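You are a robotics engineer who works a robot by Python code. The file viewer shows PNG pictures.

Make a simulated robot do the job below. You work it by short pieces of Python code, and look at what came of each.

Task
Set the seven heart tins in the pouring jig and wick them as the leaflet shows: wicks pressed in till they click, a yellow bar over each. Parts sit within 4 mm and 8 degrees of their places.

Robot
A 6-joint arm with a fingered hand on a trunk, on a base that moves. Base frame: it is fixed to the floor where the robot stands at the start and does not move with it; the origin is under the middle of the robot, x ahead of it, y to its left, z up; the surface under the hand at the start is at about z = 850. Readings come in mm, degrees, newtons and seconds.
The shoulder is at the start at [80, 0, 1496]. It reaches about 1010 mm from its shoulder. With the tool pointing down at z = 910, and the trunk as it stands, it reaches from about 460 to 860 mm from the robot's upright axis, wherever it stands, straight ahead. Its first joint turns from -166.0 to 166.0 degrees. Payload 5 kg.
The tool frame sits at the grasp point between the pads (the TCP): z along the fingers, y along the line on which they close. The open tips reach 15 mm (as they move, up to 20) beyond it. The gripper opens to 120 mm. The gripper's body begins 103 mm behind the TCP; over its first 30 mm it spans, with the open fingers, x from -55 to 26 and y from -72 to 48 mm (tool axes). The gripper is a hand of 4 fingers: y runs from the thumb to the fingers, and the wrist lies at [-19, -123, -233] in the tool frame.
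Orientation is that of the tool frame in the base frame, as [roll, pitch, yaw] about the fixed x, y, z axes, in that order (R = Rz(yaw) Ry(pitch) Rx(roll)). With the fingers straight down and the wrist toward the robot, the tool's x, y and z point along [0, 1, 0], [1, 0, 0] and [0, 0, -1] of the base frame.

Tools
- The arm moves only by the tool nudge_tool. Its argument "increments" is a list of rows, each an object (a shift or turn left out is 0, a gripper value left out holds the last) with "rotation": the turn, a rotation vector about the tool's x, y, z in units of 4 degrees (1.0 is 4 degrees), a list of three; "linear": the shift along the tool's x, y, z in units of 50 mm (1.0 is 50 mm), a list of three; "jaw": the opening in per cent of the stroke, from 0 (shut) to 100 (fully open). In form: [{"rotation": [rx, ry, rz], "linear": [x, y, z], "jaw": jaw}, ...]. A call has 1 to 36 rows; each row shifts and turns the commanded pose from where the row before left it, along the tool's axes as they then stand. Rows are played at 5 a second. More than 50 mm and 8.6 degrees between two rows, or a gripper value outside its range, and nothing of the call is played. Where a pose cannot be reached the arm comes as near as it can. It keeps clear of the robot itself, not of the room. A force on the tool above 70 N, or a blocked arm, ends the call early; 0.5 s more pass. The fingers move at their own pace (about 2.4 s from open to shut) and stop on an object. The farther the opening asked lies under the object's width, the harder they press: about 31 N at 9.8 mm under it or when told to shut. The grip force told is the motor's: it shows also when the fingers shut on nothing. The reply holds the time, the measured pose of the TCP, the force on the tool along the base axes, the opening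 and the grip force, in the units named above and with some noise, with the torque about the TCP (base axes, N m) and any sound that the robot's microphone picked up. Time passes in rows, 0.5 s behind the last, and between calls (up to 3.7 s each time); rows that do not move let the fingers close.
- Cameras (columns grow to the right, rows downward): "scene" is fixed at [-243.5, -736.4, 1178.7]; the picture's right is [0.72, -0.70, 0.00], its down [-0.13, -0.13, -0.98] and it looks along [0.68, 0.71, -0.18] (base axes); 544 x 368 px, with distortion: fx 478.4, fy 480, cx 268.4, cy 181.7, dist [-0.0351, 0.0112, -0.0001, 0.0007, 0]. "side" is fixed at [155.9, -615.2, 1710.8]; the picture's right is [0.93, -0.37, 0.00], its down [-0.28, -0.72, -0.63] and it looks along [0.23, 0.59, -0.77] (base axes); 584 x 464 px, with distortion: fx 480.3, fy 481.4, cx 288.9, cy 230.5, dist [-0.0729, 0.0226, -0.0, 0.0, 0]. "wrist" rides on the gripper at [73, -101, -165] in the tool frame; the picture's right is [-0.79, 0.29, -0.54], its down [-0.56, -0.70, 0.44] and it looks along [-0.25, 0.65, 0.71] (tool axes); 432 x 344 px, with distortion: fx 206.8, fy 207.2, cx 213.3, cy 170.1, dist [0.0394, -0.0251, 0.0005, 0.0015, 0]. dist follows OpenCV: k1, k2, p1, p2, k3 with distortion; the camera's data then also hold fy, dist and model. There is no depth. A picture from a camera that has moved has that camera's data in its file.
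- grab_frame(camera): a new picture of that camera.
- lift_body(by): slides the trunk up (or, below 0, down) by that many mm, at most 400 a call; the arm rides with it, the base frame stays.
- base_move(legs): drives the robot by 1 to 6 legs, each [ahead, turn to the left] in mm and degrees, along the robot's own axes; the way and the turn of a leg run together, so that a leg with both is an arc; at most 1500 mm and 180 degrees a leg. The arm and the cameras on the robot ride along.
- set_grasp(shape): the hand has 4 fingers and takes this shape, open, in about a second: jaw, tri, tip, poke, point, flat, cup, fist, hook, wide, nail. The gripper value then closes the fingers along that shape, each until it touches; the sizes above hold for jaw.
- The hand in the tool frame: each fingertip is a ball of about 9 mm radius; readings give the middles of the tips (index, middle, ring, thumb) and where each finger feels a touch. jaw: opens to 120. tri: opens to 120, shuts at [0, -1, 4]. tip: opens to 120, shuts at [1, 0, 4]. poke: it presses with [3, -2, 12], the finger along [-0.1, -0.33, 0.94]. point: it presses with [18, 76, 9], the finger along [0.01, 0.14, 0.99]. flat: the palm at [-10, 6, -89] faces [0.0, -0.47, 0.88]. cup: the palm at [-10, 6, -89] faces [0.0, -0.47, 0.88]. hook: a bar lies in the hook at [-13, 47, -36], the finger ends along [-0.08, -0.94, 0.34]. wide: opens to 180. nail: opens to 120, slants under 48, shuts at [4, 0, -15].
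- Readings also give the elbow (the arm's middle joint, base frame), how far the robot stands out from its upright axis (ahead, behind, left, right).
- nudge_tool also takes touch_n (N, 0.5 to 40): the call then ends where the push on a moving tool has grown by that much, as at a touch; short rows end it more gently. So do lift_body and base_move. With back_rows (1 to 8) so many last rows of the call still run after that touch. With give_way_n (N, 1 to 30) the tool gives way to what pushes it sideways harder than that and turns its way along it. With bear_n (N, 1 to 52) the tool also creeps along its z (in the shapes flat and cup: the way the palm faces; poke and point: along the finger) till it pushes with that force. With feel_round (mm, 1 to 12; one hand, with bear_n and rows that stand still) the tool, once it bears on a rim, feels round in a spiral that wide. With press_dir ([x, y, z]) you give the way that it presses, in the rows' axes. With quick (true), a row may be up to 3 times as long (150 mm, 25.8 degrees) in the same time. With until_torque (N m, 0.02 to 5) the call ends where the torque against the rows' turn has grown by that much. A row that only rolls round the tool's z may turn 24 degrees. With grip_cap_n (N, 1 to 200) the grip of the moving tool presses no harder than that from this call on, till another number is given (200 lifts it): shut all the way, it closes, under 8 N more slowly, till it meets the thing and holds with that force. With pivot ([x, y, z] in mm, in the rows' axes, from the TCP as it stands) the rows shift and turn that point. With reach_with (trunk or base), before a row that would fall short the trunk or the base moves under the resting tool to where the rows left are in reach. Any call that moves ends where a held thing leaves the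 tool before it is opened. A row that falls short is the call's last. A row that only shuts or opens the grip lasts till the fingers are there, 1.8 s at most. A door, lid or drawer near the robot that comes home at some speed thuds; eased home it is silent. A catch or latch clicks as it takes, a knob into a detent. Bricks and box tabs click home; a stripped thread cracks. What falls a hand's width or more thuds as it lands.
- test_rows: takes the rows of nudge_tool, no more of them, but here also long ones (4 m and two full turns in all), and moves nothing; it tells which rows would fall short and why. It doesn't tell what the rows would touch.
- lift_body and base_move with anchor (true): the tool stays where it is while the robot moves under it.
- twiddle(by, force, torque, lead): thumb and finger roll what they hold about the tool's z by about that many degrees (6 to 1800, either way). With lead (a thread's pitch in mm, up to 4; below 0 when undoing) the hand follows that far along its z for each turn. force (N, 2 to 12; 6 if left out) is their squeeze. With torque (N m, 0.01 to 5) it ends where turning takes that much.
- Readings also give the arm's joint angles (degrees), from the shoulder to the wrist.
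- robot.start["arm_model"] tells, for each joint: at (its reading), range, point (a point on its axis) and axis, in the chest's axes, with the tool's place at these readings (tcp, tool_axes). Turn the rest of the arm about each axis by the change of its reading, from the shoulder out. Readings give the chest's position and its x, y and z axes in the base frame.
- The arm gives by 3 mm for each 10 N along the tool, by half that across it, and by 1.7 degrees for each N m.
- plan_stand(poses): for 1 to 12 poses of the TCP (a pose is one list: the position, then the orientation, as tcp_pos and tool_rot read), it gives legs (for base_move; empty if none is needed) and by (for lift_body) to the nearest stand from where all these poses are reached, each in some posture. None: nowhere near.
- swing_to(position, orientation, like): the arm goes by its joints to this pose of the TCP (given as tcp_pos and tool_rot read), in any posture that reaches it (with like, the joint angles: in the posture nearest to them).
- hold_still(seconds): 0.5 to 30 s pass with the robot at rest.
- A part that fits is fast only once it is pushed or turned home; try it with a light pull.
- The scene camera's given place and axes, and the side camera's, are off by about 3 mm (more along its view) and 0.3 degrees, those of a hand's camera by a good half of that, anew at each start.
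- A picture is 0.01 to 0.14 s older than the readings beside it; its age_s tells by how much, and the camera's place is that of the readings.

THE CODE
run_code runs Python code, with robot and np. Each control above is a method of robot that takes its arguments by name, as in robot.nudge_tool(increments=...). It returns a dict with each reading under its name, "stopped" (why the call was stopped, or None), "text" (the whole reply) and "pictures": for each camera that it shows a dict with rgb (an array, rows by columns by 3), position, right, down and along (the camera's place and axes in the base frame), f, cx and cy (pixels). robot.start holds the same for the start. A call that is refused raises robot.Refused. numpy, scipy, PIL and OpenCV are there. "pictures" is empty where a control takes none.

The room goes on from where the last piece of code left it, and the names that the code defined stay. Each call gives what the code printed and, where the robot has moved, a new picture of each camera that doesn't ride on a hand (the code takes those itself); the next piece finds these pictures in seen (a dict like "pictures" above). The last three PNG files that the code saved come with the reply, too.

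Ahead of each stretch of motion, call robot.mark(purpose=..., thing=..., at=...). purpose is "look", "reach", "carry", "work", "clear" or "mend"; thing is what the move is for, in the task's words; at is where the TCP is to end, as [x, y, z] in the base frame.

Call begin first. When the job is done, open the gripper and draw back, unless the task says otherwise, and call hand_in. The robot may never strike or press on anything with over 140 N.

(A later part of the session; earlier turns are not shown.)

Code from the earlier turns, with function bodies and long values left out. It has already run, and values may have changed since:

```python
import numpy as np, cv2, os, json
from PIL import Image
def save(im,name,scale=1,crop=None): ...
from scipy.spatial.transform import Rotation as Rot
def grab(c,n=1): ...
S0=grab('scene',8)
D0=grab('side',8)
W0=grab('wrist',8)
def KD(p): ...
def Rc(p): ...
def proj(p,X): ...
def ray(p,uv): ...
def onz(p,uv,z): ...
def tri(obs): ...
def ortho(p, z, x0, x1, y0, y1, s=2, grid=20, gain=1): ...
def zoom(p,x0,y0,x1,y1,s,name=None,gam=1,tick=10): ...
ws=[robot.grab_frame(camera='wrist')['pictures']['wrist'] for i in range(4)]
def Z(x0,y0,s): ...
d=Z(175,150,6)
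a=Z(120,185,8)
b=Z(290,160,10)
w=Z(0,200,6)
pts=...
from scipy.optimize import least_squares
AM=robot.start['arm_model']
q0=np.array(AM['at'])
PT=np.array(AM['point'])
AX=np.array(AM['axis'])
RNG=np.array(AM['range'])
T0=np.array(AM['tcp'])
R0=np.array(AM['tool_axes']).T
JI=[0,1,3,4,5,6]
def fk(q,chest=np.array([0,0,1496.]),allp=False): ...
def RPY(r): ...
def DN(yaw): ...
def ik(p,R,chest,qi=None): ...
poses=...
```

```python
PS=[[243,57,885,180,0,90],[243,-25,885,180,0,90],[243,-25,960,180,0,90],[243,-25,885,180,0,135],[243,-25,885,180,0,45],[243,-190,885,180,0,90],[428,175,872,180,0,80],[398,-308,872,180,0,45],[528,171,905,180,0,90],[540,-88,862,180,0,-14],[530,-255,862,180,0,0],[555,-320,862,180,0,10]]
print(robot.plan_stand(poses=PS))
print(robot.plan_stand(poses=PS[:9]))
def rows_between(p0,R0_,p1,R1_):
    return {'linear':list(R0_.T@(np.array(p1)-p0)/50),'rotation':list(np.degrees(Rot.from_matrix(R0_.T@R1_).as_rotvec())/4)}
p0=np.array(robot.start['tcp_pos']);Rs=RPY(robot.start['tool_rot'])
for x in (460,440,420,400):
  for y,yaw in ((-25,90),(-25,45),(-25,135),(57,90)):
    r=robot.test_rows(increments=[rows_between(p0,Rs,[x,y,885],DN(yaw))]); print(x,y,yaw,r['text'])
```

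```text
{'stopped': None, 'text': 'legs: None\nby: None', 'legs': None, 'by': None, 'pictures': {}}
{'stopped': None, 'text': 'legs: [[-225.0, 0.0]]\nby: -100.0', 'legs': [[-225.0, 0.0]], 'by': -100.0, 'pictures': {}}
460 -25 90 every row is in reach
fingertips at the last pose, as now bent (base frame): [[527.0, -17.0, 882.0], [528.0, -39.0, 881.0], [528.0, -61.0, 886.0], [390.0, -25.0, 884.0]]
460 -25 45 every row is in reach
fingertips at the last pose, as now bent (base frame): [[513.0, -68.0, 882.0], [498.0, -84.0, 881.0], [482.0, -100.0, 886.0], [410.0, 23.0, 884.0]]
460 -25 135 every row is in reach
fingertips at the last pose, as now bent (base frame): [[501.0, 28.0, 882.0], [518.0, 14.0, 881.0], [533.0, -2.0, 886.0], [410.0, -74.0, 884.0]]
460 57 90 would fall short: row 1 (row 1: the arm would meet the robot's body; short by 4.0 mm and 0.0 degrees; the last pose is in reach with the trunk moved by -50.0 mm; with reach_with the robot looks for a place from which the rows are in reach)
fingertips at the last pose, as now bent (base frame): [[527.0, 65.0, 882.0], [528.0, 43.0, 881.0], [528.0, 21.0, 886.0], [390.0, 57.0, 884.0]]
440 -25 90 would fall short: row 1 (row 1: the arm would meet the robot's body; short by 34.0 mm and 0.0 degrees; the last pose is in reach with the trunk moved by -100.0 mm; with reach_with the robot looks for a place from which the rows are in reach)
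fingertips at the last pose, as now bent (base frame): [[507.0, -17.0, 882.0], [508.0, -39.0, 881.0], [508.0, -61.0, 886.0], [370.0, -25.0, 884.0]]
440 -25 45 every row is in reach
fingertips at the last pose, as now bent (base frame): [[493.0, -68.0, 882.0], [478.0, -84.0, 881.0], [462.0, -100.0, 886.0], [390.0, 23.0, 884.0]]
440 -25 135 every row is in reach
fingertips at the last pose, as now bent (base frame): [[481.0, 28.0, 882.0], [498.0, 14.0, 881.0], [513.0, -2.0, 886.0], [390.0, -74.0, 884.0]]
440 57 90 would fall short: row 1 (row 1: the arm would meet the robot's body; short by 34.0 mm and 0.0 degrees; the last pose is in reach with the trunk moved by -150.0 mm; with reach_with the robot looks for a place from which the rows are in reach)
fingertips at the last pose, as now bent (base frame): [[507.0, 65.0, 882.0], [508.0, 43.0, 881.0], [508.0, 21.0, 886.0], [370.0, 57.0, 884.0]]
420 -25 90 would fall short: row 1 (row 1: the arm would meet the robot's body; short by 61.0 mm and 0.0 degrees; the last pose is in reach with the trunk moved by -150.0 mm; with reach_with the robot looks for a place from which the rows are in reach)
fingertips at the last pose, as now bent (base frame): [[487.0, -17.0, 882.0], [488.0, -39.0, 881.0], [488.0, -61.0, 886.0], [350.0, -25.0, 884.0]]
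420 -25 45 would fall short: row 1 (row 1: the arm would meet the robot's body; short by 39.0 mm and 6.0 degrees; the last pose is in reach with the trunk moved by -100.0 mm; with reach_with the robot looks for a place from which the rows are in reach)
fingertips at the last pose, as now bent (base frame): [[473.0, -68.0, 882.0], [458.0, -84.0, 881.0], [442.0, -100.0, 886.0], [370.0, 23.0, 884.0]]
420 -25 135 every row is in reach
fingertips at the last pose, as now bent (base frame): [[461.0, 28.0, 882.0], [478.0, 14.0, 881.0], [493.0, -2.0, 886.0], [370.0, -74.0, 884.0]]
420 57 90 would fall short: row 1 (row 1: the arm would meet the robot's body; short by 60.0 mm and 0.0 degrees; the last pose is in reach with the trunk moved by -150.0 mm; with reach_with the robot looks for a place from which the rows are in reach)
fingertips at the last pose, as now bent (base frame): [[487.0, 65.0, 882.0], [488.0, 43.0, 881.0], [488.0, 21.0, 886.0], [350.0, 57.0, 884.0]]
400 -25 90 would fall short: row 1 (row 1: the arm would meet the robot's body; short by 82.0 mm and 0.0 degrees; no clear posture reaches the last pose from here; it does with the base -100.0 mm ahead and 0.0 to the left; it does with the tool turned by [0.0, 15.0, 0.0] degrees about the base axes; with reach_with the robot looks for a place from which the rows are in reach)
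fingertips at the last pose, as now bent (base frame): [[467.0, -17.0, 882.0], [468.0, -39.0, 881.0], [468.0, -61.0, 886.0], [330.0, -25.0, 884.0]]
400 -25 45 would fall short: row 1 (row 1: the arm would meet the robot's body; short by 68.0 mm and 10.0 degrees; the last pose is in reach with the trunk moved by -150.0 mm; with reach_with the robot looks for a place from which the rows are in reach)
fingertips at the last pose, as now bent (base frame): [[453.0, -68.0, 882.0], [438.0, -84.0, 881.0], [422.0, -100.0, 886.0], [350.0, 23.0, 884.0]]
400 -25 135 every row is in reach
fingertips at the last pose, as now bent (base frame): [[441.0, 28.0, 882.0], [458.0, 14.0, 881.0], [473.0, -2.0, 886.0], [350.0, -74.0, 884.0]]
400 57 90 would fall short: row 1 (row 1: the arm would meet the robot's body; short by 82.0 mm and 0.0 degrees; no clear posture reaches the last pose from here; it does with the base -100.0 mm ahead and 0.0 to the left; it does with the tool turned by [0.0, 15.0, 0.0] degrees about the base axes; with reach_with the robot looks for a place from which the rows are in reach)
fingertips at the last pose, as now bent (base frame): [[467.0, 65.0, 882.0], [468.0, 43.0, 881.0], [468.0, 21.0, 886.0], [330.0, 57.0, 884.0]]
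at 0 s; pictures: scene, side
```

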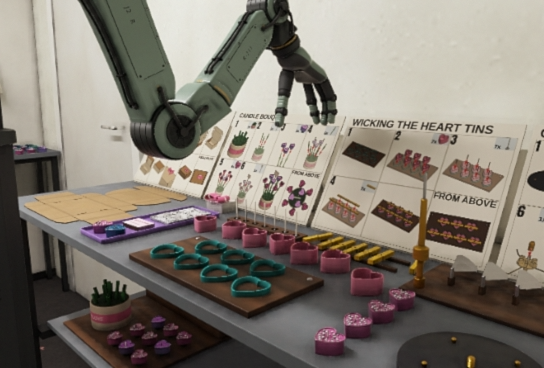

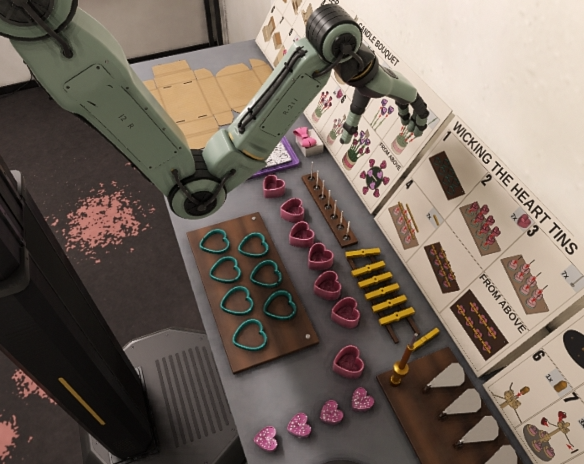

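```python
poses={'jigN1':([243,57,885],[90,45]),'jigN2':([243,-25,885],[90]),'jigN2h':([243,-25,950],[90,45,135]),'jigN4h':([243,-190,950],[90,135]),'tin7':([398,-308,872],[135]),'tin1h':([428,175,950],[80,170]),'wick1h':([528,171,960],[90]),'bar1':([540,-88,862],[-14]),'bar1h':([540,-88,920],[-14]),'bar6':([530,-255,862],[0]),'bar7':([555,-320,862],[10,100])}
for ch in ([-205,0,1400],[-190,0,1350],[-200,0,1350],[-185,0,1320]):
    print(ch)
    for k,(p,ys) in poses.items():
        for y in ys:
            q,e=ik(np.array(p,float),DN(y),np.array(ch,float)); ps=fk(q,np.array(ch,float),True)[2]; print('  ',k,y,q,round(e,1),ps[3],round(ps[3][0]-ch[0]))
```

```text
[-205, 0, 1400]
   jigN1 90 [ -8.7 -15.6   0.  132.7  -5.3 -80.5   7.8] 0.0 [-196.4  -10.9  997.6] 9
   jigN1 45 [ -26.    -8.3    0.   126.5  -35.5 -101.8   58.3] 0.0 [-143.5   -9.   991.7] 62
   jigN2 90 [ 10.3 -15.4   0.  132.6   6.2 -80.7  -9.3] 0.0 [-194.8   12.7  997.3] 10
   jigN2h 90 [ 10.3 -10.3   0.  140.7   6.2 -93.7  -7.8] 0.0 [-159.5    6.3  992.6] 45
   jigN2h 45 [ -10.2   -7.     0.   137.6  -30.8 -105.    40.2] 0.0 [-136.5   -2.   991.3] 69
   jigN2h 135 [  23.1   -0.3    0.   130.6   36.5 -110.2  -48.9] 0.0 [-91.7 -14.2 992.8] 113
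   jigN4h 90 [ 40.5  -0.1   0.  130.3  23.4 -99.6 -30.2] 0.0 [-96.1 -24.7 992.9] 109
   jigN4h 135 [  44.9    9.6    0.   116.7   43.2 -115.   -66. ] 13.0 [ -50.2  -74.7 1005.1] 155
   tin7 135 [ 42.3  35.2   0.   63.9  37.1 -95.6 -82.3] 0.0 [  71.9 -178.9 1089.6] 277
   tin1h 80 [-22.5  17.7   0.  106.4 -18.9 -91.6  26.4] 0.0 [  23.6   61.5 1024.1] 229
   tin1h 170 [  -5.2   29.2    0.    87.7   36.5 -102.7  -61.9] 0.0 [ 106.6   21.2 1063.8] 312
   wick1h 90 [-16.   29.5   0.   89.   -9.6 -82.7  14.1] 0.0 [ 100.1   64.4 1064.9] 305
   bar1 -14 [ -3.   52.4   0.   29.3 -35.2 -93.4 108.6] 0.0 [ 220.6   18.4 1182.4] 426
   bar1h -14 [  -3.    49.6    0.    44.8  -36.3 -103.7  101.1] 0.0 [ 209.5   17.8 1165.7] 415
   bar6 0 [ 11.7  43.7   0.   46.5 -36.4 -83.1  80.4] 0.0 [ 177.6  -62.9 1132.5] 383
   bar7 10 [ 17.6  50.    0.   34.2 -34.9 -69.1  70.8] 0.0 [ 195.8 -101.5 1167.9] 401
   bar7 100 [ 32.7  49.    0.   36.2  28.3 -59.5 -51.6] 0.0 [ 155.  -179.5 1162.2] 360
[-190, 0, 1350]
   jigN1 90 [ -9.3 -14.2   0.  140.9  -5.6 -90.1   7.4] 0.0 [-171.7  -10.   945.9] 18
   jigN1 45 [ -27.3   -6.7    0.   134.3  -37.6 -110.    53.4] 0.0 [-117.9   -4.1  941.2] 72
   jigN2 90 [ 10.9 -14.    0.  140.8   6.6 -90.3  -8.7] 0.0 [-170.1   11.6  945.7] 20
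   jigN2h 90 [  11.2   -5.7    0.   147.     7.2 -105.4   -7.1] 4.7 [-112.1    0.4  941.2] 78
   jigN2h 45 [ -10.8   -3.3    0.   144.8  -33.1 -114.4   34.5] 0.0 [-95.5   2.8 941.4] 94
   jigN2h 135 [  24.6    0.8    0.   138.1   39.6 -115.   -44. ] 10.8 [-69.9 -18.4 943.5] 120
   jigN4h 90 [  42.3    3.6    0.   136.7   25.4 -109.3  -27.1] 0.0 [-62.5 -43.3 946.2] 128
   jigN4h 135 [  47.5    8.2    0.   124.9   47.2 -115.   -61.7] 38.0 [-45.  -71.  952.7] 145
   tin7 135 [  43.2   34.4    0.    73.8   38.2 -103.4  -77.5] 0.0 [  80.7 -179.3 1035.9] 271
   tin1h 80 [ -23.2   19.8    0.   113.   -19.5 -100.    24. ] 0.0 [ 50.3  68.7 980.3] 240
   tin1h 170 [  -5.4   30.3    0.    95.1   38.  -109.4  -56.5] 0.0 [ 127.5   22.4 1018. ] 318
   wick1h 90 [-16.4  30.8   0.   96.   -9.8 -91.   13.1] 0.0 [ 121.8   68.2 1020.3] 312
   bar1 -14 [  -3.1   46.     0.    50.4  -36.6 -105.4   99.9] 0.0 [ 209.3   17.4 1095.3] 399
   bar1h -14 [  -3.1   47.     0.    58.4  -38.5 -112.5   94.2] 0.0 [ 213.4   17.6 1100.5] 403
   bar6 0 [ 12.   40.5   0.   61.  -36.1 -92.   73.6] 0.0 [ 177.2  -61.1 1065.6] 367
   bar7 10 [ 17.9  44.8   0.   52.7 -32.7 -79.9  62.8] 0.0 [ 189.1  -96.9 1088.7] 379
   bar7 100 [ 33.4  44.6   0.   53.1  25.9 -71.  -46. ] 0.0 [ 151.7 -172.4 1087.5] 342
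[-200, 0, 1350]
   jigN1 90 [ -8.9 -12.7   0.  139.7  -5.3 -90.3   7.1] 0.0 [-171.1   -8.   944.4] 29
   jigN1 45 [ -26.4   -5.4    0.   133.   -37.3 -109.6   52.8] 0.0 [-120.     0.1  941.1] 80
   jigN2 90 [ 10.5 -12.5   0.  139.5   6.3 -90.5  -8.4] 0.0 [-169.6    9.2  944.3] 30
   jigN2h 90 [  10.5   -5.1    0.   146.6    6.5 -104.9   -6.7] 0.0 [-117.7   -0.4  941.2] 82
   jigN2h 45 [ -10.4   -2.     0.   143.4  -32.9 -114.2   34.3] 0.0 [-96.3   4.4 941.9] 104
   jigN2h 135 [  23.8    2.3    0.   136.6   39.2 -115.   -43.6] 9.3 [-70.  -22.1 944.8] 130
   jigN4h 90 [  41.1    4.5    0.   135.5   24.7 -108.7  -26.5] 0.0 [-66.7 -46.5 947.3] 133
   jigN4h 135 [  46.4    9.5    0.   123.4   46.8 -115.   -61.2] 35.3 [-47.3 -76.5 955. ] 153
   tin7 135 [  42.6   35.5    0.    71.7   38.  -102.3  -77.6] 0.0 [  77.3 -181.3 1041.3] 277
   tin1h 80 [-22.7  20.9   0.  111.3 -19.2 -99.3  23.9] 0.0 [ 47.2  70.  983.6] 247
   tin1h 170 [  -5.3   31.5    0.    92.8   37.8 -108.6  -57.2] 0.0 [ 124.7   22.7 1023.3] 325
   wick1h 90 [-16.1  32.    0.   93.9  -9.6 -90.   13. ] 0.0 [ 118.7   68.9 1025.3] 319
   bar1 -14 [  -3.1   48.4    0.    45.8  -36.3 -103.6  101.2] 0.0 [ 209.6   17.7 1108.7] 410
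   bar1h -14 [  -3.1   48.9    0.    54.5  -38.  -110.9   95.4] 0.0 [ 211.8   17.8 1111.8] 412
   bar6 0 [ 11.8  42.3   0.   57.5 -36.1 -90.8  74.7] 0.0 [ 176.3  -62.1 1075.3] 376
   bar7 10 [ 17.7  47.    0.   48.6 -33.  -78.4  64.1] 0.0 [ 188.6  -98.4 1100.6] 389
   bar7 100 [ 32.9  46.5   0.   49.6  26.  -69.3 -46.4] 0.0 [ 150.1 -174.8 1097.7] 350
[-185, 0, 1320]
   jigN1 90 [ -9.5 -11.9   0.  145.1  -5.7 -96.5   6.9] 0.0 [-150.6   -7.6  913.8] 34
   jigN1 45 [ -27.8   -4.4    0.   138.1  -39.4 -115.    49.6] 0.0 [-98.9   3.3 911.2] 86
   jigN2 90 [ 11.2 -11.7   0.  144.9   6.7 -96.7  -8.2] 0.0 [-149.     8.7  913.6] 36
   jigN2h 90 [  12.2    1.     0.   147.     9.2 -115.    -6.4] 20.5 [-60.1  -9.7 913.7] 125
   jigN2h 45 [ -12.    -2.3    0.   147.   -35.7 -115.    32.6] 15.5 [-83.5   4.6 911.7] 102
   jigN2h 135 [  25.8    0.7    0.   142.2   41.8 -115.   -41.6] 25.1 [-65.5 -19.1 913.5] 120
   jigN4h 90 [  43.     6.9    0.   139.6   26.9 -115.   -24.5] 0.2 [-40.9 -59.7 920.6] 144
   jigN4h 135 [  49.     8.4    0.   128.6   50.2 -115.   -58.8] 51.2 [-40.8 -73.9 923.1] 144
   tin7 135 [  43.6   35.     0.    77.9   39.  -107.3  -74.7] 0.0 [  87.  -182.6 1008.6] 272
   tin1h 80 [ -23.4   22.     0.   115.8  -20.1 -104.8   22.5] 0.0 [ 67.9  75.  957.2] 253
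   tin1h 170 [  -5.4   31.9    0.    98.    39.  -112.9  -53.4] 0.0 [141.5  23.5 994.7] 327
   wick1h 90 [-16.5  32.5   0.   98.8  -9.9 -95.4  12.4] 0.0 [136.   71.6 997.6] 321
   bar1 -14 [  -3.1   45.3    0.    56.9  -37.7 -110.    96.3] 0.0 [ 211.    17.3 1061.2] 396
   bar1h -14 [  -3.2   47.     0.    62.7  -40.2 -115.    90.8] 6.2 [ 218.5   18.2 1070.8] 404
   bar6 0 [ 12.1  40.3   0.   66.3 -36.3 -96.2  70.4] 0.0 [ 181.3  -61.4 1034.7] 366
   bar7 10 [ 18.1  44.3   0.   58.8 -32.2 -84.6  59.7] 0.0 [ 191.5  -96.8 1055.7] 376
   bar7 100 [ 33.6  44.2   0.   59.   25.3 -76.  -43.8] 0.0 [ 154.4 -172.5 1055.2] 339
at 0 s; pictures: none, as the robot has not moved
```

```python
LOG=[]; VIEWS={'start':dict(S=S0,D=D0,W=W0,r=robot.start)}
def brief(r):
    print({k:r.get(k) for k in ['clock','stopped','tcp_pos','tool_rot','wrist_force','opening','grasp_force']})
def grabw(n=3):
    ims=[]
    for i in range(n):
        p=robot.grab_frame(camera='wrist')['pictures']['wrist']; ims.append(p['rgb'].astype(np.float32))
    p=dict(p); p['f32']=np.mean(ims,0); p['rgb']=np.clip(p['f32']+.5,0,255).astype(np.uint8); return p
def snap(name,r,fixed=True,n=3):
    v=dict(W=grabw(n),r={k:x for k,x in r.items() if k!='pictures'})
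    if fixed: v['S']=grab('scene',2); v['D']=grab('side',2)
    VIEWS[name]=v; return v
robot.mark(purpose='reach',thing='heart tins',at=[388,16,1000])
r=robot.base_move(legs=[[-208,0]]); print(r['text'])
v=snap('back',r)
r=robot.lift_body(by=-110); print(r['text'])
v2=snap('low',r)
save(v['W'],'a.png',3); save(v2['W'],'b.png',3)
```

```text
clock: 1.9
tcp_pos: [383.6, 15.6, 1111.5]
tool_rot: [-180.0, 0.0, 89.9]
wrist_force: [0.3, -0.4, 0.8]
ft_torque: [0.01, 0.02, 0.03]
opening: 119.5
grasp_force: 0.1
shape: jaw
fingertips: [[7.8, 68.0, 4.1], [-14.0, 69.0, 6.1], [-36.1, 68.0, -0.2], [0.9, -69.6, 2.6]]
joint angles: [0.6, 14.8, 0.0, 124.5, 0.3, -102.2, -0.4]
elbow: [6.7, -1.4, 1110.5]
trunk travel left (down, up): [-775.0, 65.0]
robot x, y, heading: [-211.8, 0.4, -0.1]
stands out: [689.0, 296.0, 338.0, 338.0]
chest position: [-210.7, 1.1, 1495.0]
chest axes: [[1.0, -0.0014, -0.0013], [0.0014, 1.0, 0.0], [0.0013, 0.0, 1.0]]
clock: 3.8
tcp_pos: [382.8, 15.2, 1002.5]
tool_rot: [179.8, 0.0, 89.9]
wrist_force: [0.4, -0.8, 0.1]
ft_torque: [0.02, -0.01, -0.03]
opening: 119.5
grasp_force: 0.0
shape: jaw
fingertips: [[7.8, 68.0, 4.1], [-14.0, 69.0, 6.1], [-36.1, 68.0, -0.2], [0.9, -69.6, 2.6]]
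joint angles: [0.6, 14.9, 0.0, 124.5, 0.3, -102.3, -0.4]
elbow: [9.0, -2.7, 1001.9]
trunk travel left (down, up): [-665.0, 175.0]
robot x, y, heading: [-211.7, 0.4, -0.1]
stands out: [688.0, 296.0, 338.0, 338.0]
chest position: [-213.9, 0.8, 1386.1]
chest axes: [[1.0, -0.0013, 0.0002], [0.0013, 1.0, 0.0], [-0.0002, 0.0, 1.0]]
at 4 s; pictures: scene, side, a.png, b.png
```

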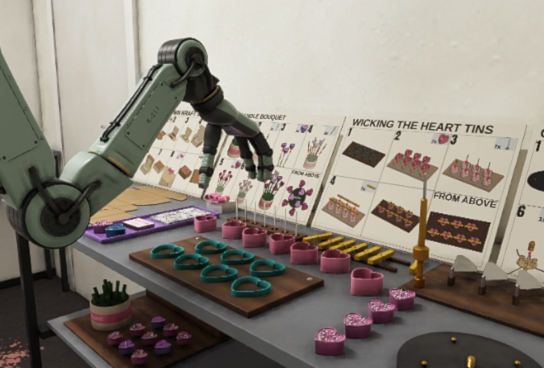

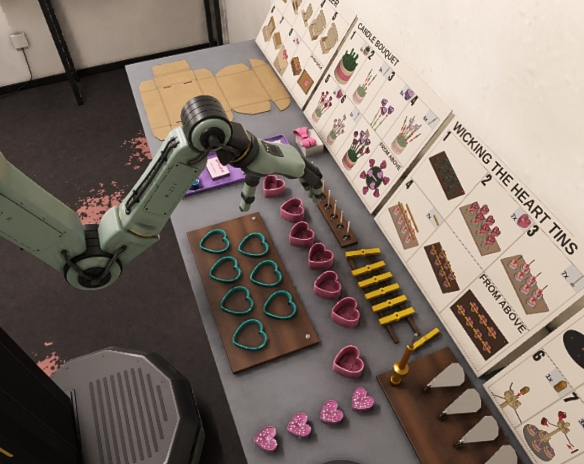

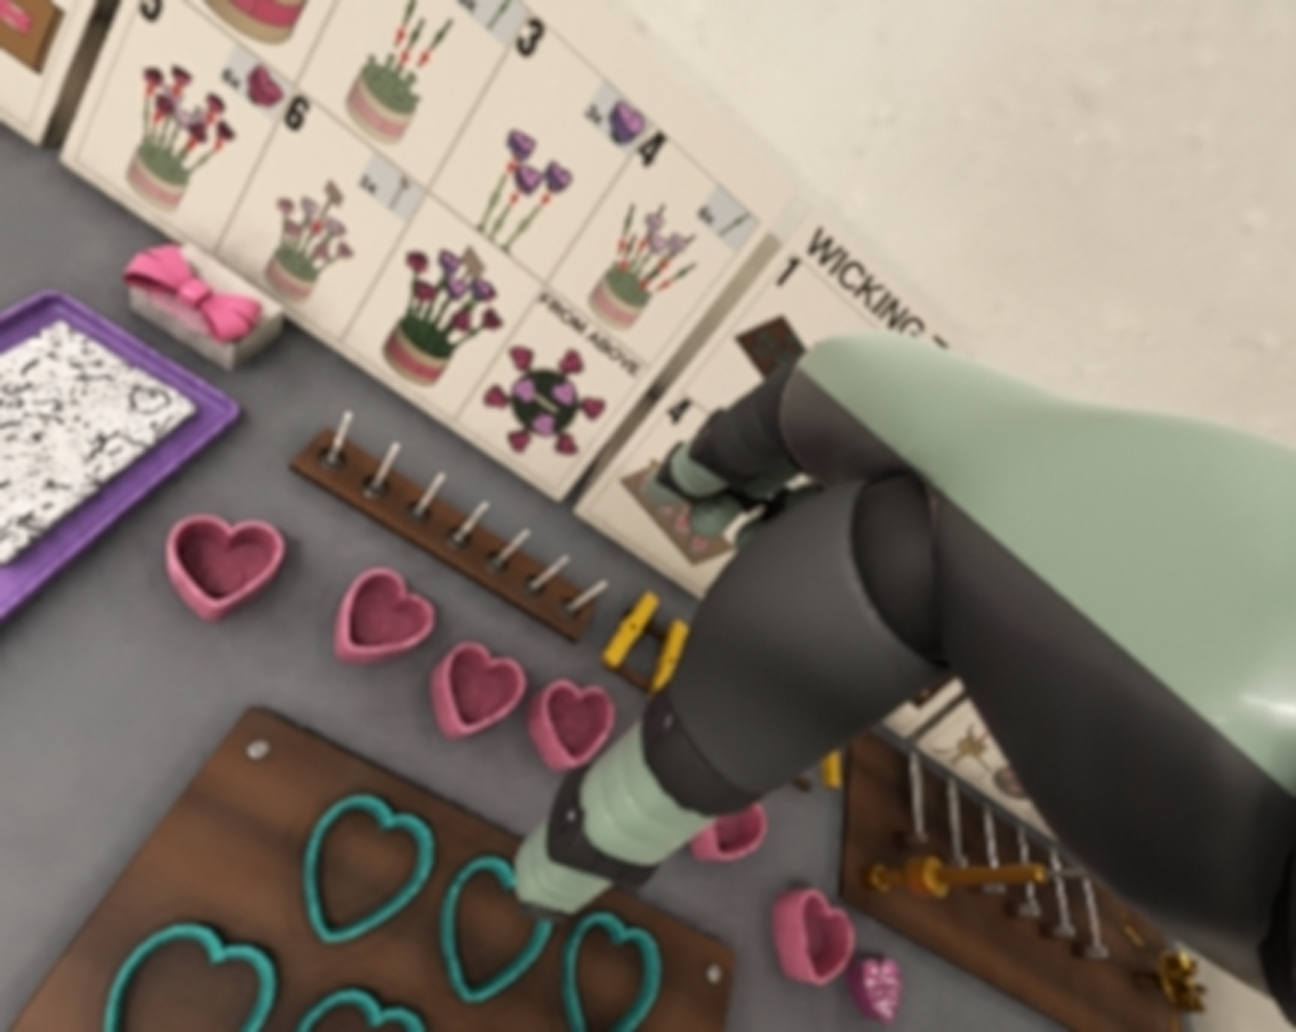

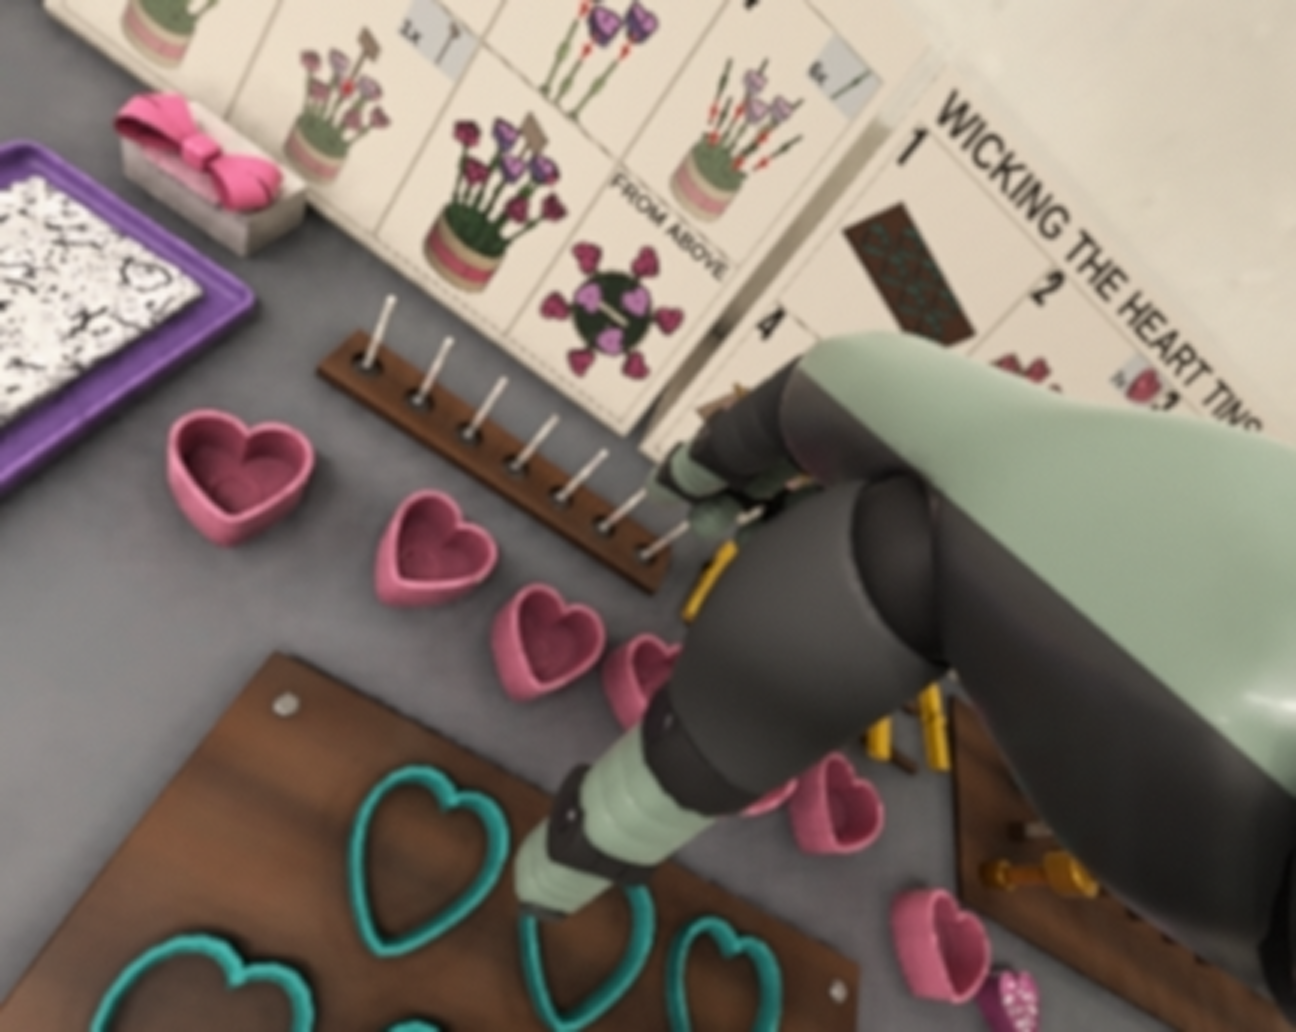

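```python
W1=VIEWS['back']['W'];W2=VIEWS['low']['W']
a=ortho(W2,880,380,490,-50,220,6,gain=1.2); b=ortho(W1,880,380,490,-50,220,6,gain=1.2)
Image.fromarray(np.vstack([a,b])).save('a.png')
a=ortho(W2,872,200,370,-120,130,6,gain=1.2)
Image.fromarray(a).save('b.png')
zoom(W2,40,85,240,245,8,'c.png')
print(W2['position'],W2['right'],W2['down'],W2['along'])
for k in VIEWS:
    v=VIEWS[k]; R=RPY(v['r']['tool_rot']); print(R.T@(v['W']['position']-v['r']['tcp_pos']),np.round(Rc(v['W'])@R,4).tolist())
```

```text
[ 281.6   86.3 1167.3] [ 0.3 -0.8  0.5] [-0.7 -0.6 -0.4] [ 0.7 -0.3 -0.7]
[  72.4 -100.9 -166.4] [[-0.7891, 0.2907, -0.5411], [-0.5609, -0.7001, 0.4418], [-0.2504, 0.6521, 0.7156]]
[  71.6 -100.6 -164.2] [[-0.7883, 0.2894, -0.5429], [-0.5613, -0.6997, 0.442], [-0.252, 0.6532, 0.714]]
[  70.9 -100.7 -165.2] [[-0.7887, 0.2903, -0.542], [-0.5608, -0.7009, 0.4407], [-0.2519, 0.6515, 0.7156]]
at 4 s; pictures: a.png, b.png, c.png
```

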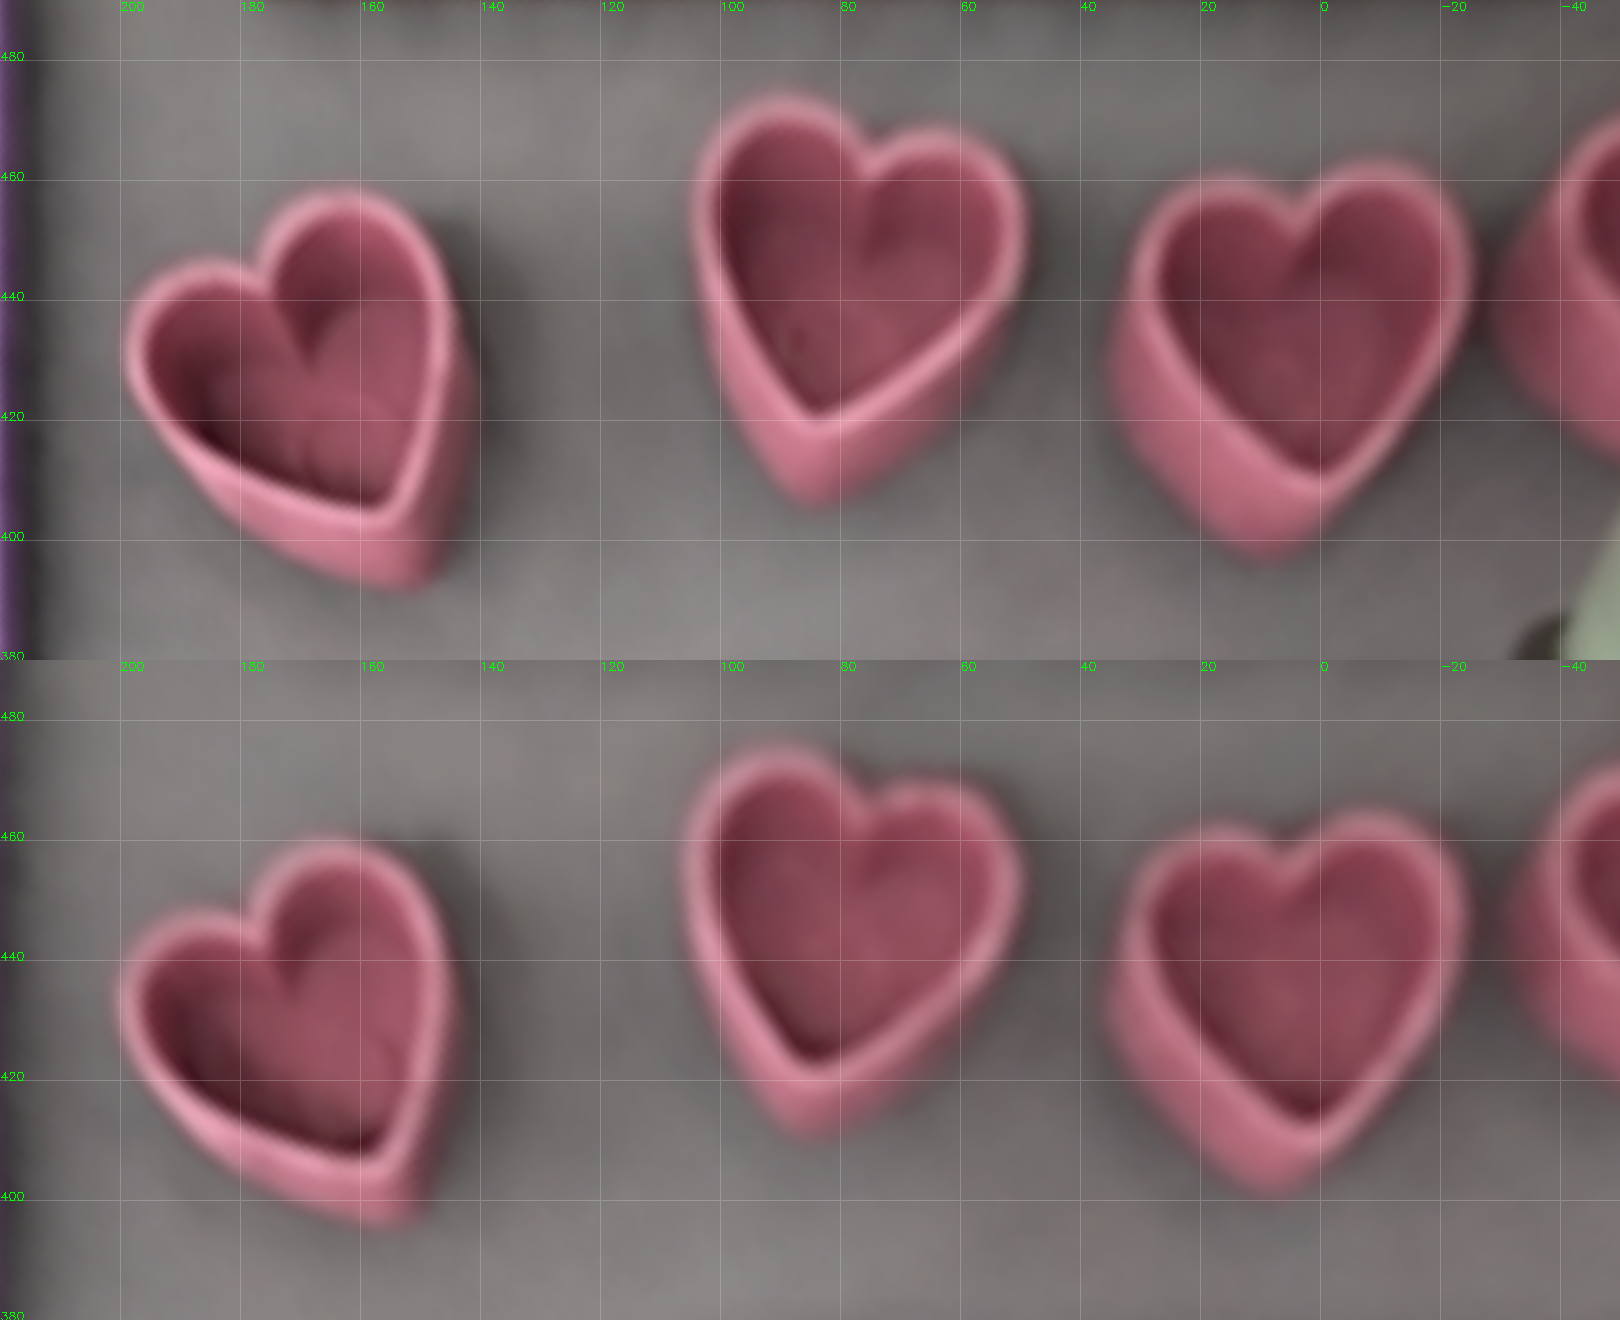

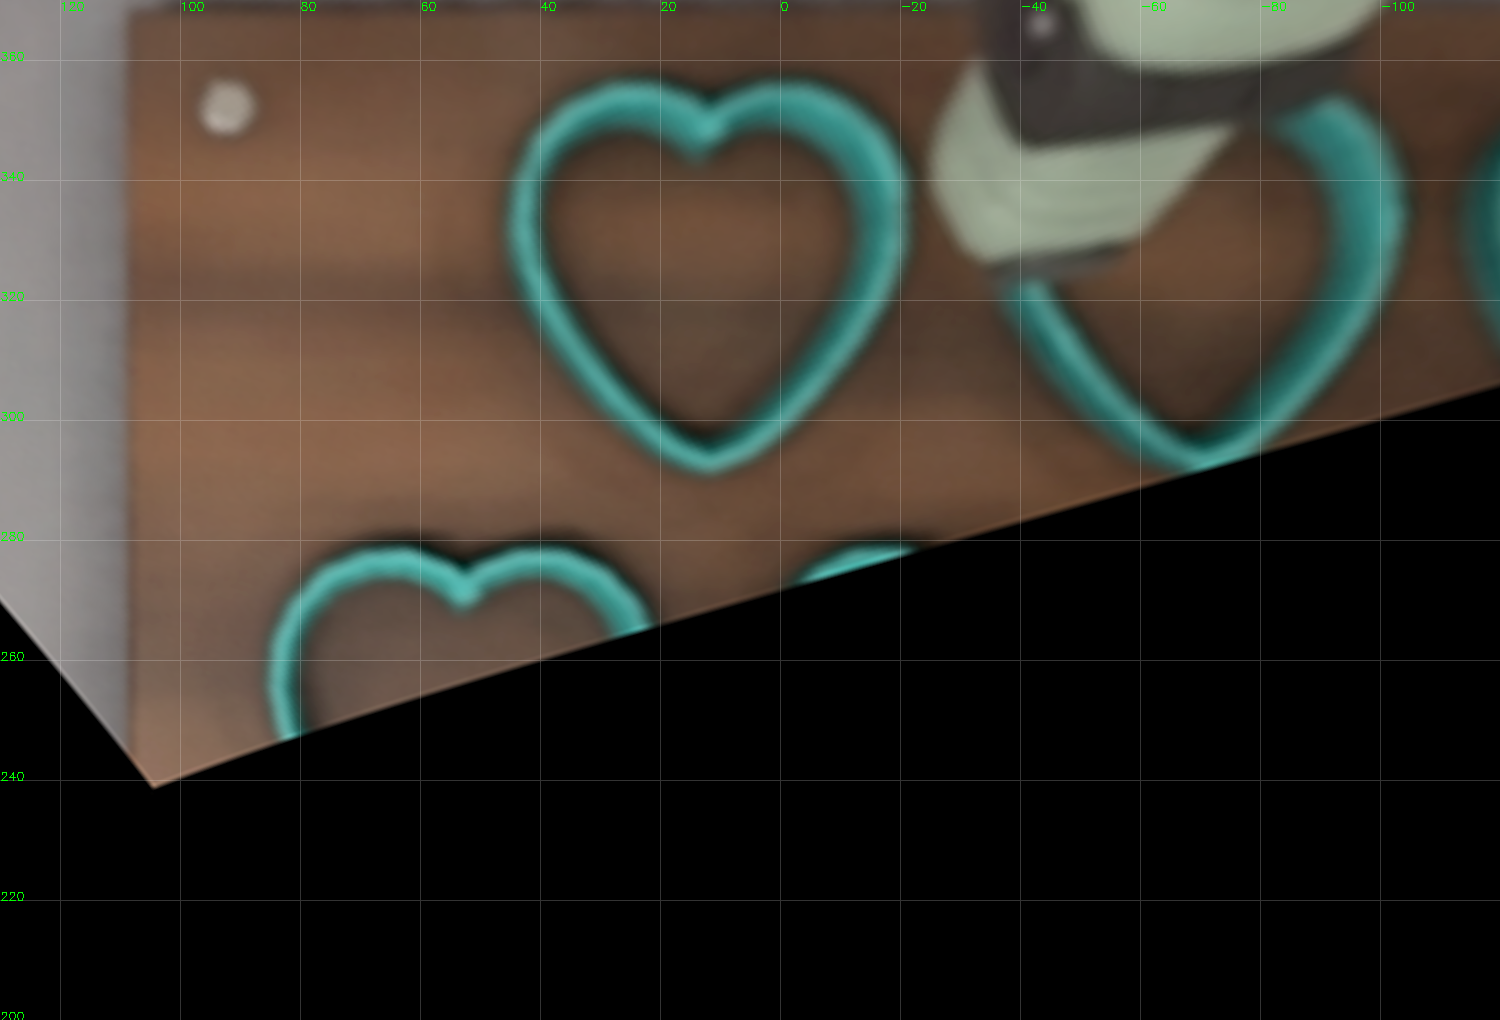

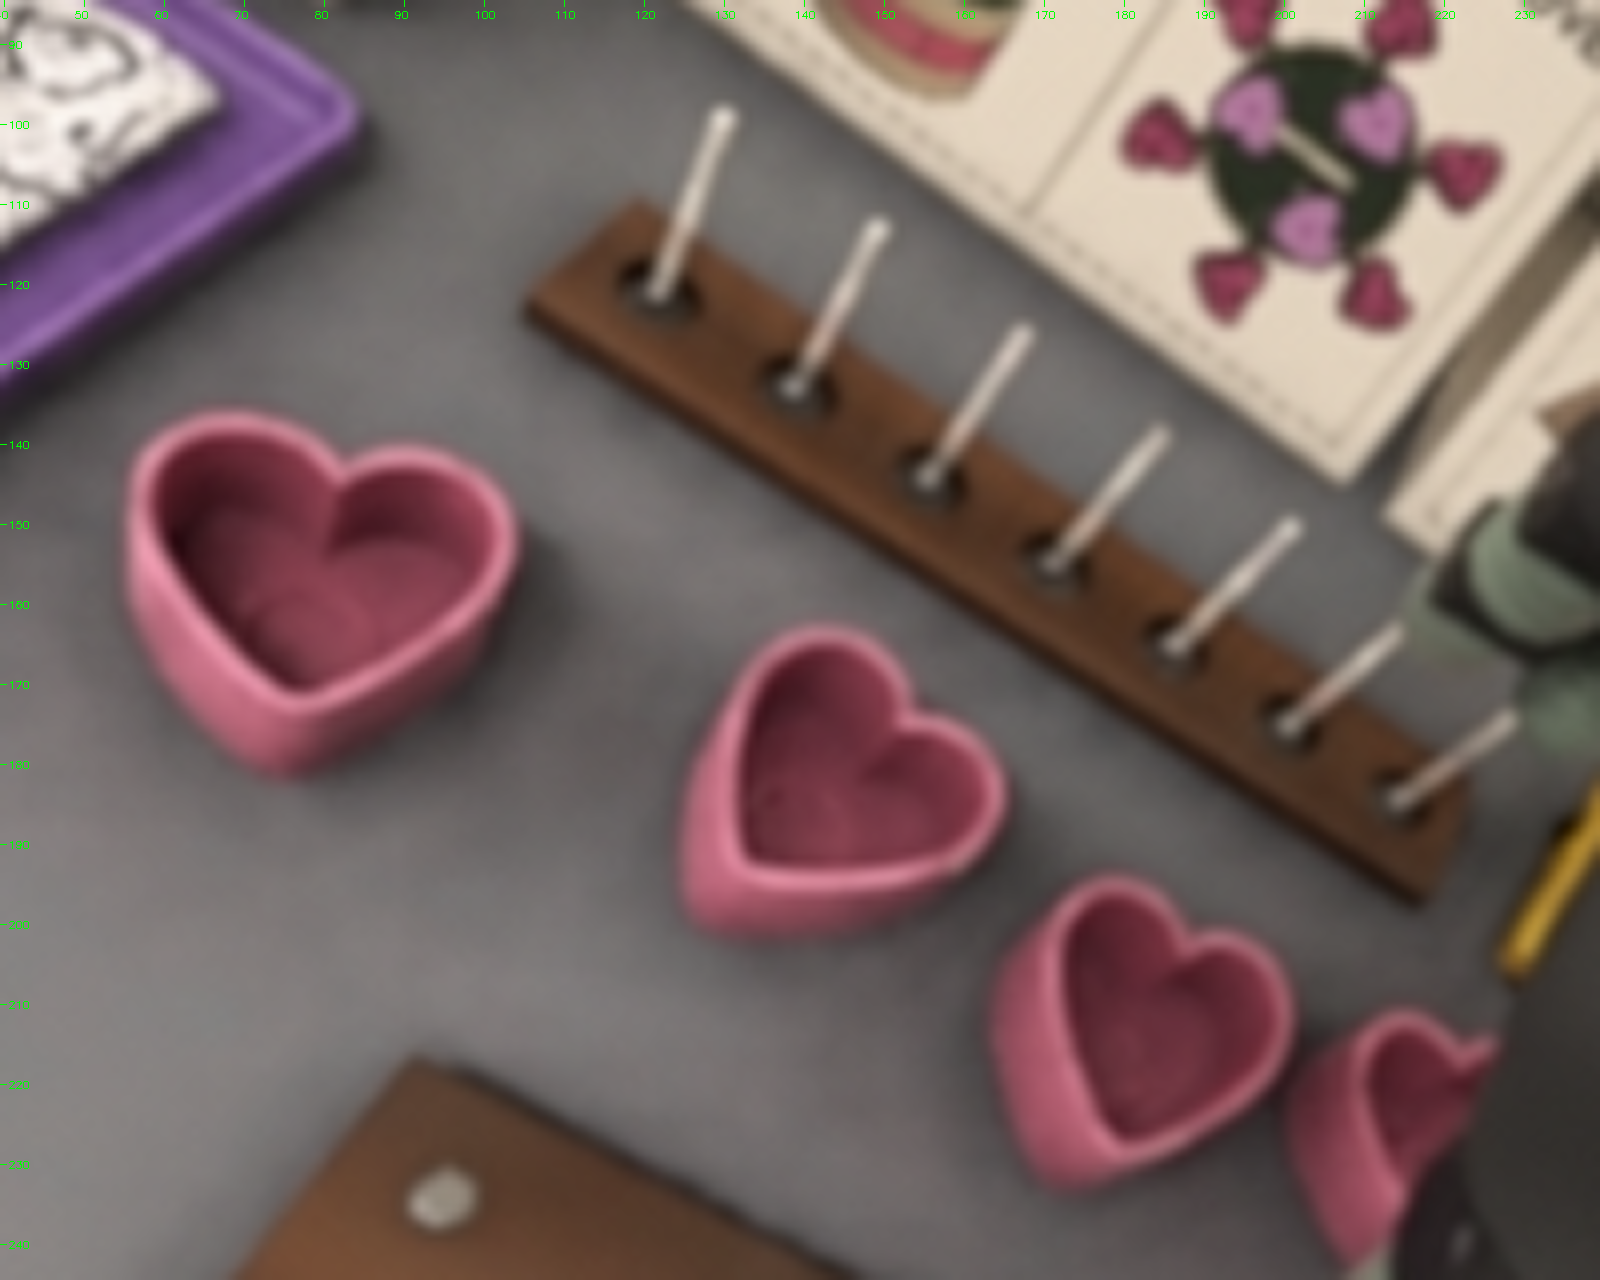

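```python
from scipy.interpolate import CubicSpline
from scipy.ndimage import map_coordinates, gaussian_filter
TH=np.radians([0,8,18,32,48,65,85,110,135,158,171,180])
def heart(rk,n=72,th=None):
    cs=CubicSpline(TH,rk,bc_type=('not-a-knot',(1,0.)))
    if th is None: th=(np.arange(n)+.5)/n*2*np.pi-np.pi
    r=cs(np.abs(th)); return np.c_[r*np.cos(th),r*np.sin(th)]
hp=np.array([(19,0),(24,5),(26,11),(24,18),(18,24),(10,26.5),(2,25),(-8,19.5),(-18,11),(-24,4),(-26,0)],float)
RK_T=np.interp(TH,np.arctan2(hp[:,1],hp[:,0]),np.hypot(*hp.T))
RK_R=RK_T+np.array([6.5,6,5,4.5,4.5,4.5,4.5,4.5,4.5,4.5,4.5,4.5])
def place(c,x,y,yaw,z):
    t=np.radians(yaw);R=np.array([[np.cos(t),-np.sin(t)],[np.sin(t),np.cos(t)]]);return np.c_[c@R.T+[x,y],np.full(len(c),z)]
def corr(p,e,mode):
    # e: 3 shift (mm), 3 rot (deg), both in the camera's axes
    R=Rc(p); q={k:v for k,v in p.items()}
    q['position']=np.array(p['position'])+R.T@e[:3]
    R2=Rot.from_rotvec(np.radians(e[3:6])).as_matrix().T@R
    q['right'],q['down'],q['along']=R2; return q
def overlay(p,curves,box=None,s=4,name=None,gam=1.2,cols=None,tick=0):
    H,Wd=p['rgb'].shape[:2]
    x0,y0,x1,y1=box if box is not None else (0,0,Wd,H)
    x0=max(0,int(x0));y0=max(0,int(y0));x1=min(Wd,int(x1));y1=min(H,int(y1))
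    im=zoom(p,x0,y0,x1,y1,s,None,gam,tick)
    for i,c in enumerate(curves):
        c=np.atleast_2d(c); uv=(proj(p,c)-[x0,y0]+.5)*s
        col=cols[i] if cols else (0,255,0)
        for u in uv:
            if np.all(np.abs(u)<1e4): cv2.circle(im,(int(u[0]*16),int(u[1]*16)),20 if len(uv)>1 else 40,col,-1,cv2.LINE_AA,4)
    if name: Image.fromarray(im).save(name)
    return im
# rough point BA first
w1=Z(0,0,3); w2z=Z(40,85,8)
CAM={'W0':W0,'W1':W1,'W2':W2,'D':D0,'S':S0}
PO={'screwL':{'D':d(472,409),'S':Z(120,185,8)(620,424),'W1':w1(258,749),'W2':w2z(442,1198)},
'screwR':{'D':d(797,1117),'S':Z(120,185,8)(1517,750),'W1':w1(714,973),'W2':w1(838,991)},
'w1':{'D':d(824,73),'W0':w(96,245),'W2':w2z(725,117),'W1':w1(347,415)},
'w4':{'D':d(927,245),'W0':w(556,456),'W2':w2z(1161,435),'W1':w1(485,505)},
'w7':{'D':d(1045,431),'W0':w(936,634),'W2':w2z(1510,717),'W1':w1(604,583)},
'w1b':{'D':d(817,168),'W0':w(126,295),'W2':w2z(657,295),'S':Z(120,185,8)(935,266)},
'w7b':{'D':d(1028,526),'W0':w(868,632),'W2':w2z(1399,799),'S':Z(120,185,8)(1408,402)},
'b1':{'D':d(1128,611),'W0':w(1056,653),'W1':w1(634,626)},
'b4':{'D':d(1244,844),'W0':w(1326,816),'S':Z(290,160,10)(652,874)},
'lc':{'D':d(1193,410),'W0':w(912,284),'W2':w2z(1383,517)},
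'lc2':{'D':d(1180,387),'W0':w(876,267),'W2':w2z(1345,488)},
'jFL':{'D':d(501,372),'S':Z(120,185,8)(632,402),'W2':w2z(412,1052)},
'jFR':{'D':d(863,1152),'S':Z(120,185,8)(1630,762)},'jNR':{'D':d(351,1337),'S':Z(120,185,8)(1028,1020)},'jNL':{'D':d(68,497),'S':Z(120,185,8)(74,557)},
'post':{'D':d(1447,1107),'S':Z(290,160,10)(1355,130)}}
names=list(PO)
X0=np.array([tri([(CAM[c],u) for c,u in PO[n].items()])[0] for n in names])
def cams(x):
    return {c:corr(CAM[c],x[{'W':0,'D':6,'S':12}[c[0]]:][:6],0) for c in CAM}
PRI=np.r_[[1.3,1.3,2,.15,.15,.15],[2.5,2.5,4,.25,.25,.25],[2.5,2.5,4,.25,.25,.25]]
def f(x):
    C=cams(x);X=x[18:].reshape(-1,3);r=[x[:18]/PRI]
    for i,n in enumerate(names):
        for c,u in PO[n].items(): r.append((proj(C[c],X[i])-u)/.4)
    return np.concatenate(r)
s=least_squares(f,np.r_[np.zeros(18),X0.ravel()],loss='soft_l1')
np.set_printoptions(precision=2)
print(s.x[:18].reshape(3,6)); C=cams(s.x); E18=s.x[:18].copy()
for i,n in enumerate(names):
    X=s.x[18:].reshape(-1,3)[i]; print(n,X,{c:np.round(proj(C[c],X)-u,1).tolist() for c,u in PO[n].items()})
```

```text
[[-1.01  0.39 -1.74 -0.2   0.01 -0.14]
 [ 2.43 -0.08 -1.17 -0.08  0.15 -0.29]
 [ 3.32 -0.37  0.38 -0.18  0.15 -0.07]]
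screwL [351.9   93.   862.86] {'D': [-0.0, -0.0], 'S': [0.1, 0.0], 'W1': [0.0, 0.5], 'W2': [-0.0, -0.3]}
screwR [ 352.3  -231.82  863.88] {'D': [0.0, 0.1], 'S': [0.2, -0.3], 'W1': [-0.0, 0.8], 'W2': [-0.3, -0.2]}
w1 [530.4 169.3 914.2] {'D': [-0.3, -0.2], 'W0': [0.3, 0.0], 'W2': [-0.6, -0.2], 'W1': [0.2, 0.2]}
w4 [531.1   66.21 913.83] {'D': [0.4, -0.3], 'W0': [0.0, 0.1], 'W2': [-0.3, -0.1], 'W1': [0.1, 0.3]}
w7 [530.92 -35.64 913.32] {'D': [0.0, 0.4], 'W0': [-0.5, -0.1], 'W2': [2.0, -1.5], 'W1': [-0.1, 0.7]}
w1b [529.45 168.63 859.89] {'D': [-0.3, 0.3], 'W0': [0.2, 0.1], 'W2': [-0.0, -0.5], 'S': [-0.1, 0.0]}
w7b [530.38 -36.01 859.9 ] {'D': [0.3, -0.0], 'W0': [0.0, 0.1], 'W2': [-0.1, 0.0], 'S': [-0.1, -0.0]}
b1 [544.17 -89.43 866.98] {'D': [0.2, -0.2], 'W0': [0.1, -0.0], 'W1': [-0.2, 0.5]}
b4 [ 536.26 -194.17  867.31] {'D': [0.3, -0.2], 'W0': [-0.0, 0.2], 'S': [-0.1, 0.2]}
lc [618.29  -3.02 853.38] {'D': [-0.1, 0.2], 'W0': [0.1, 0.1], 'W2': [-0.1, -0.6]}
lc2 [618.14  10.05 853.03] {'D': [-0.5, 0.3], 'W0': [0.2, -0.1], 'W2': [0.0, -0.3]}
jFL [368.9  109.99 861.32] {'D': [-0.3, -0.5], 'S': [0.3, 0.2], 'W2': [0.0, 0.0]}
jFR [ 368.06 -249.69  861.3 ] {'D': [0.1, 0.0], 'S': [-0.1, -0.0]}
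jNR [ 195.65 -248.7   859.8 ] {'D': [-0.1, -0.0], 'S': [0.1, 0.0]}
jNL [195.31 109.93 858.46] {'D': [0.3, 0.1], 'S': [-0.3, -0.1]}
post [ 463.85 -375.01 1051.69] {'D': [-0.0, -0.0], 'S': [0.0, 0.0]}
at 4 s; pictures: none, as the robot has not moved
```

```python
TIN=np.array([[430,170,26],[445,79,-15],[435,2,5],[451,-65,20],[436,-140,-5],[443,-212,-12],[401,-308,-3]],float)
RING=np.array([[323,12,0],[323,-69.5,0],[323,-151,0],[247,53,0],[247,-28.5,0],[247,-110,0],[247,-191,0]],float)
ZT=879.;ZR=870.
def feat(p,kind):
    key='ft_'+kind
    f=p['f32']; 
    if kind=='pink': g=f[...,0]*.6+f[...,2]*.4+0*f[...,1]
    elif kind=='teal': g=f[...,1]*.7+f[...,2]*.5-f[...,0]*.5
    elif kind=='white': g=f[...,2]*.6+f[...,1]*.4
    elif kind=='yellow': g=(f[...,0]+f[...,1])*.5-f[...,2]
    return g
def samp(g,uv): return map_coordinates(g,[uv[...,1],uv[...,0]],order=3,mode='nearest')
def colok(p,uv,kind):
    c=np.stack([map_coordinates(p['f32'][...,i],[uv[:,1],uv[:,0]],order=1,mode='nearest') for i in range(3)],-1)
    if kind=='pink': return (c[:,0]>1.2*c[:,1])&(c[:,2]>c[:,1]*.98)
    if kind=='teal': return (c[:,1]>1.3*c[:,0])&(c[:,2]>1.2*c[:,0])
    return np.ones(len(uv),bool)
def ridge(p,X,kind,w=2.5,closed=True,thr=3):
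    uv=proj(p,X); t=np.roll(uv,-1,0)-np.roll(uv,1,0) if closed else np.gradient(uv,axis=0)
    n=np.c_[t[:,1],-t[:,0]];n/=np.linalg.norm(n,axis=1,keepdims=True)+1e-9
    ds=np.arange(-w-1.5,w+1.51,.25); g=feat(p,kind)
    pr=samp(g,uv[:,None]+n[:,None]*ds[None,:,None])
    L=pr[:,6:-6]-.5*(pr[:,:-12]+pr[:,12:]); dd=ds[6:-6]
    k=L.argmax(1); ok=(k>0)&(k<len(dd)-1); k=np.clip(k,1,len(dd)-2); i=np.arange(len(k))
    a_,b_,c_=L[i,k-1],L[i,k],L[i,k+1]; off=dd[k]+.25*.5*(a_-c_)/(a_-2*b_+c_-1e-9)
    o=uv+n*off[:,None]; H,Wd=g.shape
    ok&=(b_>thr)&(o[:,0]>3)&(o[:,0]<Wd-4)&(o[:,1]>3)&(o[:,1]<H-4)&colok(p,o,kind)
    return o,n,ok
ims=[overlay(C['W2'],[place(heart(RK_T),*t,ZT) for t in TIN]+[place(heart(RK_R),*t,ZR) for t in RING],(30,110,360,344),4,'a.png'),
overlay(C['D'],[place(heart(RK_T),*t,ZT) for t in TIN]+[place(heart(RK_R),*t,ZR) for t in RING],(185,165,385,385),6,'b.png')]
```

```text
at 4 s; pictures: a.png, b.png
```

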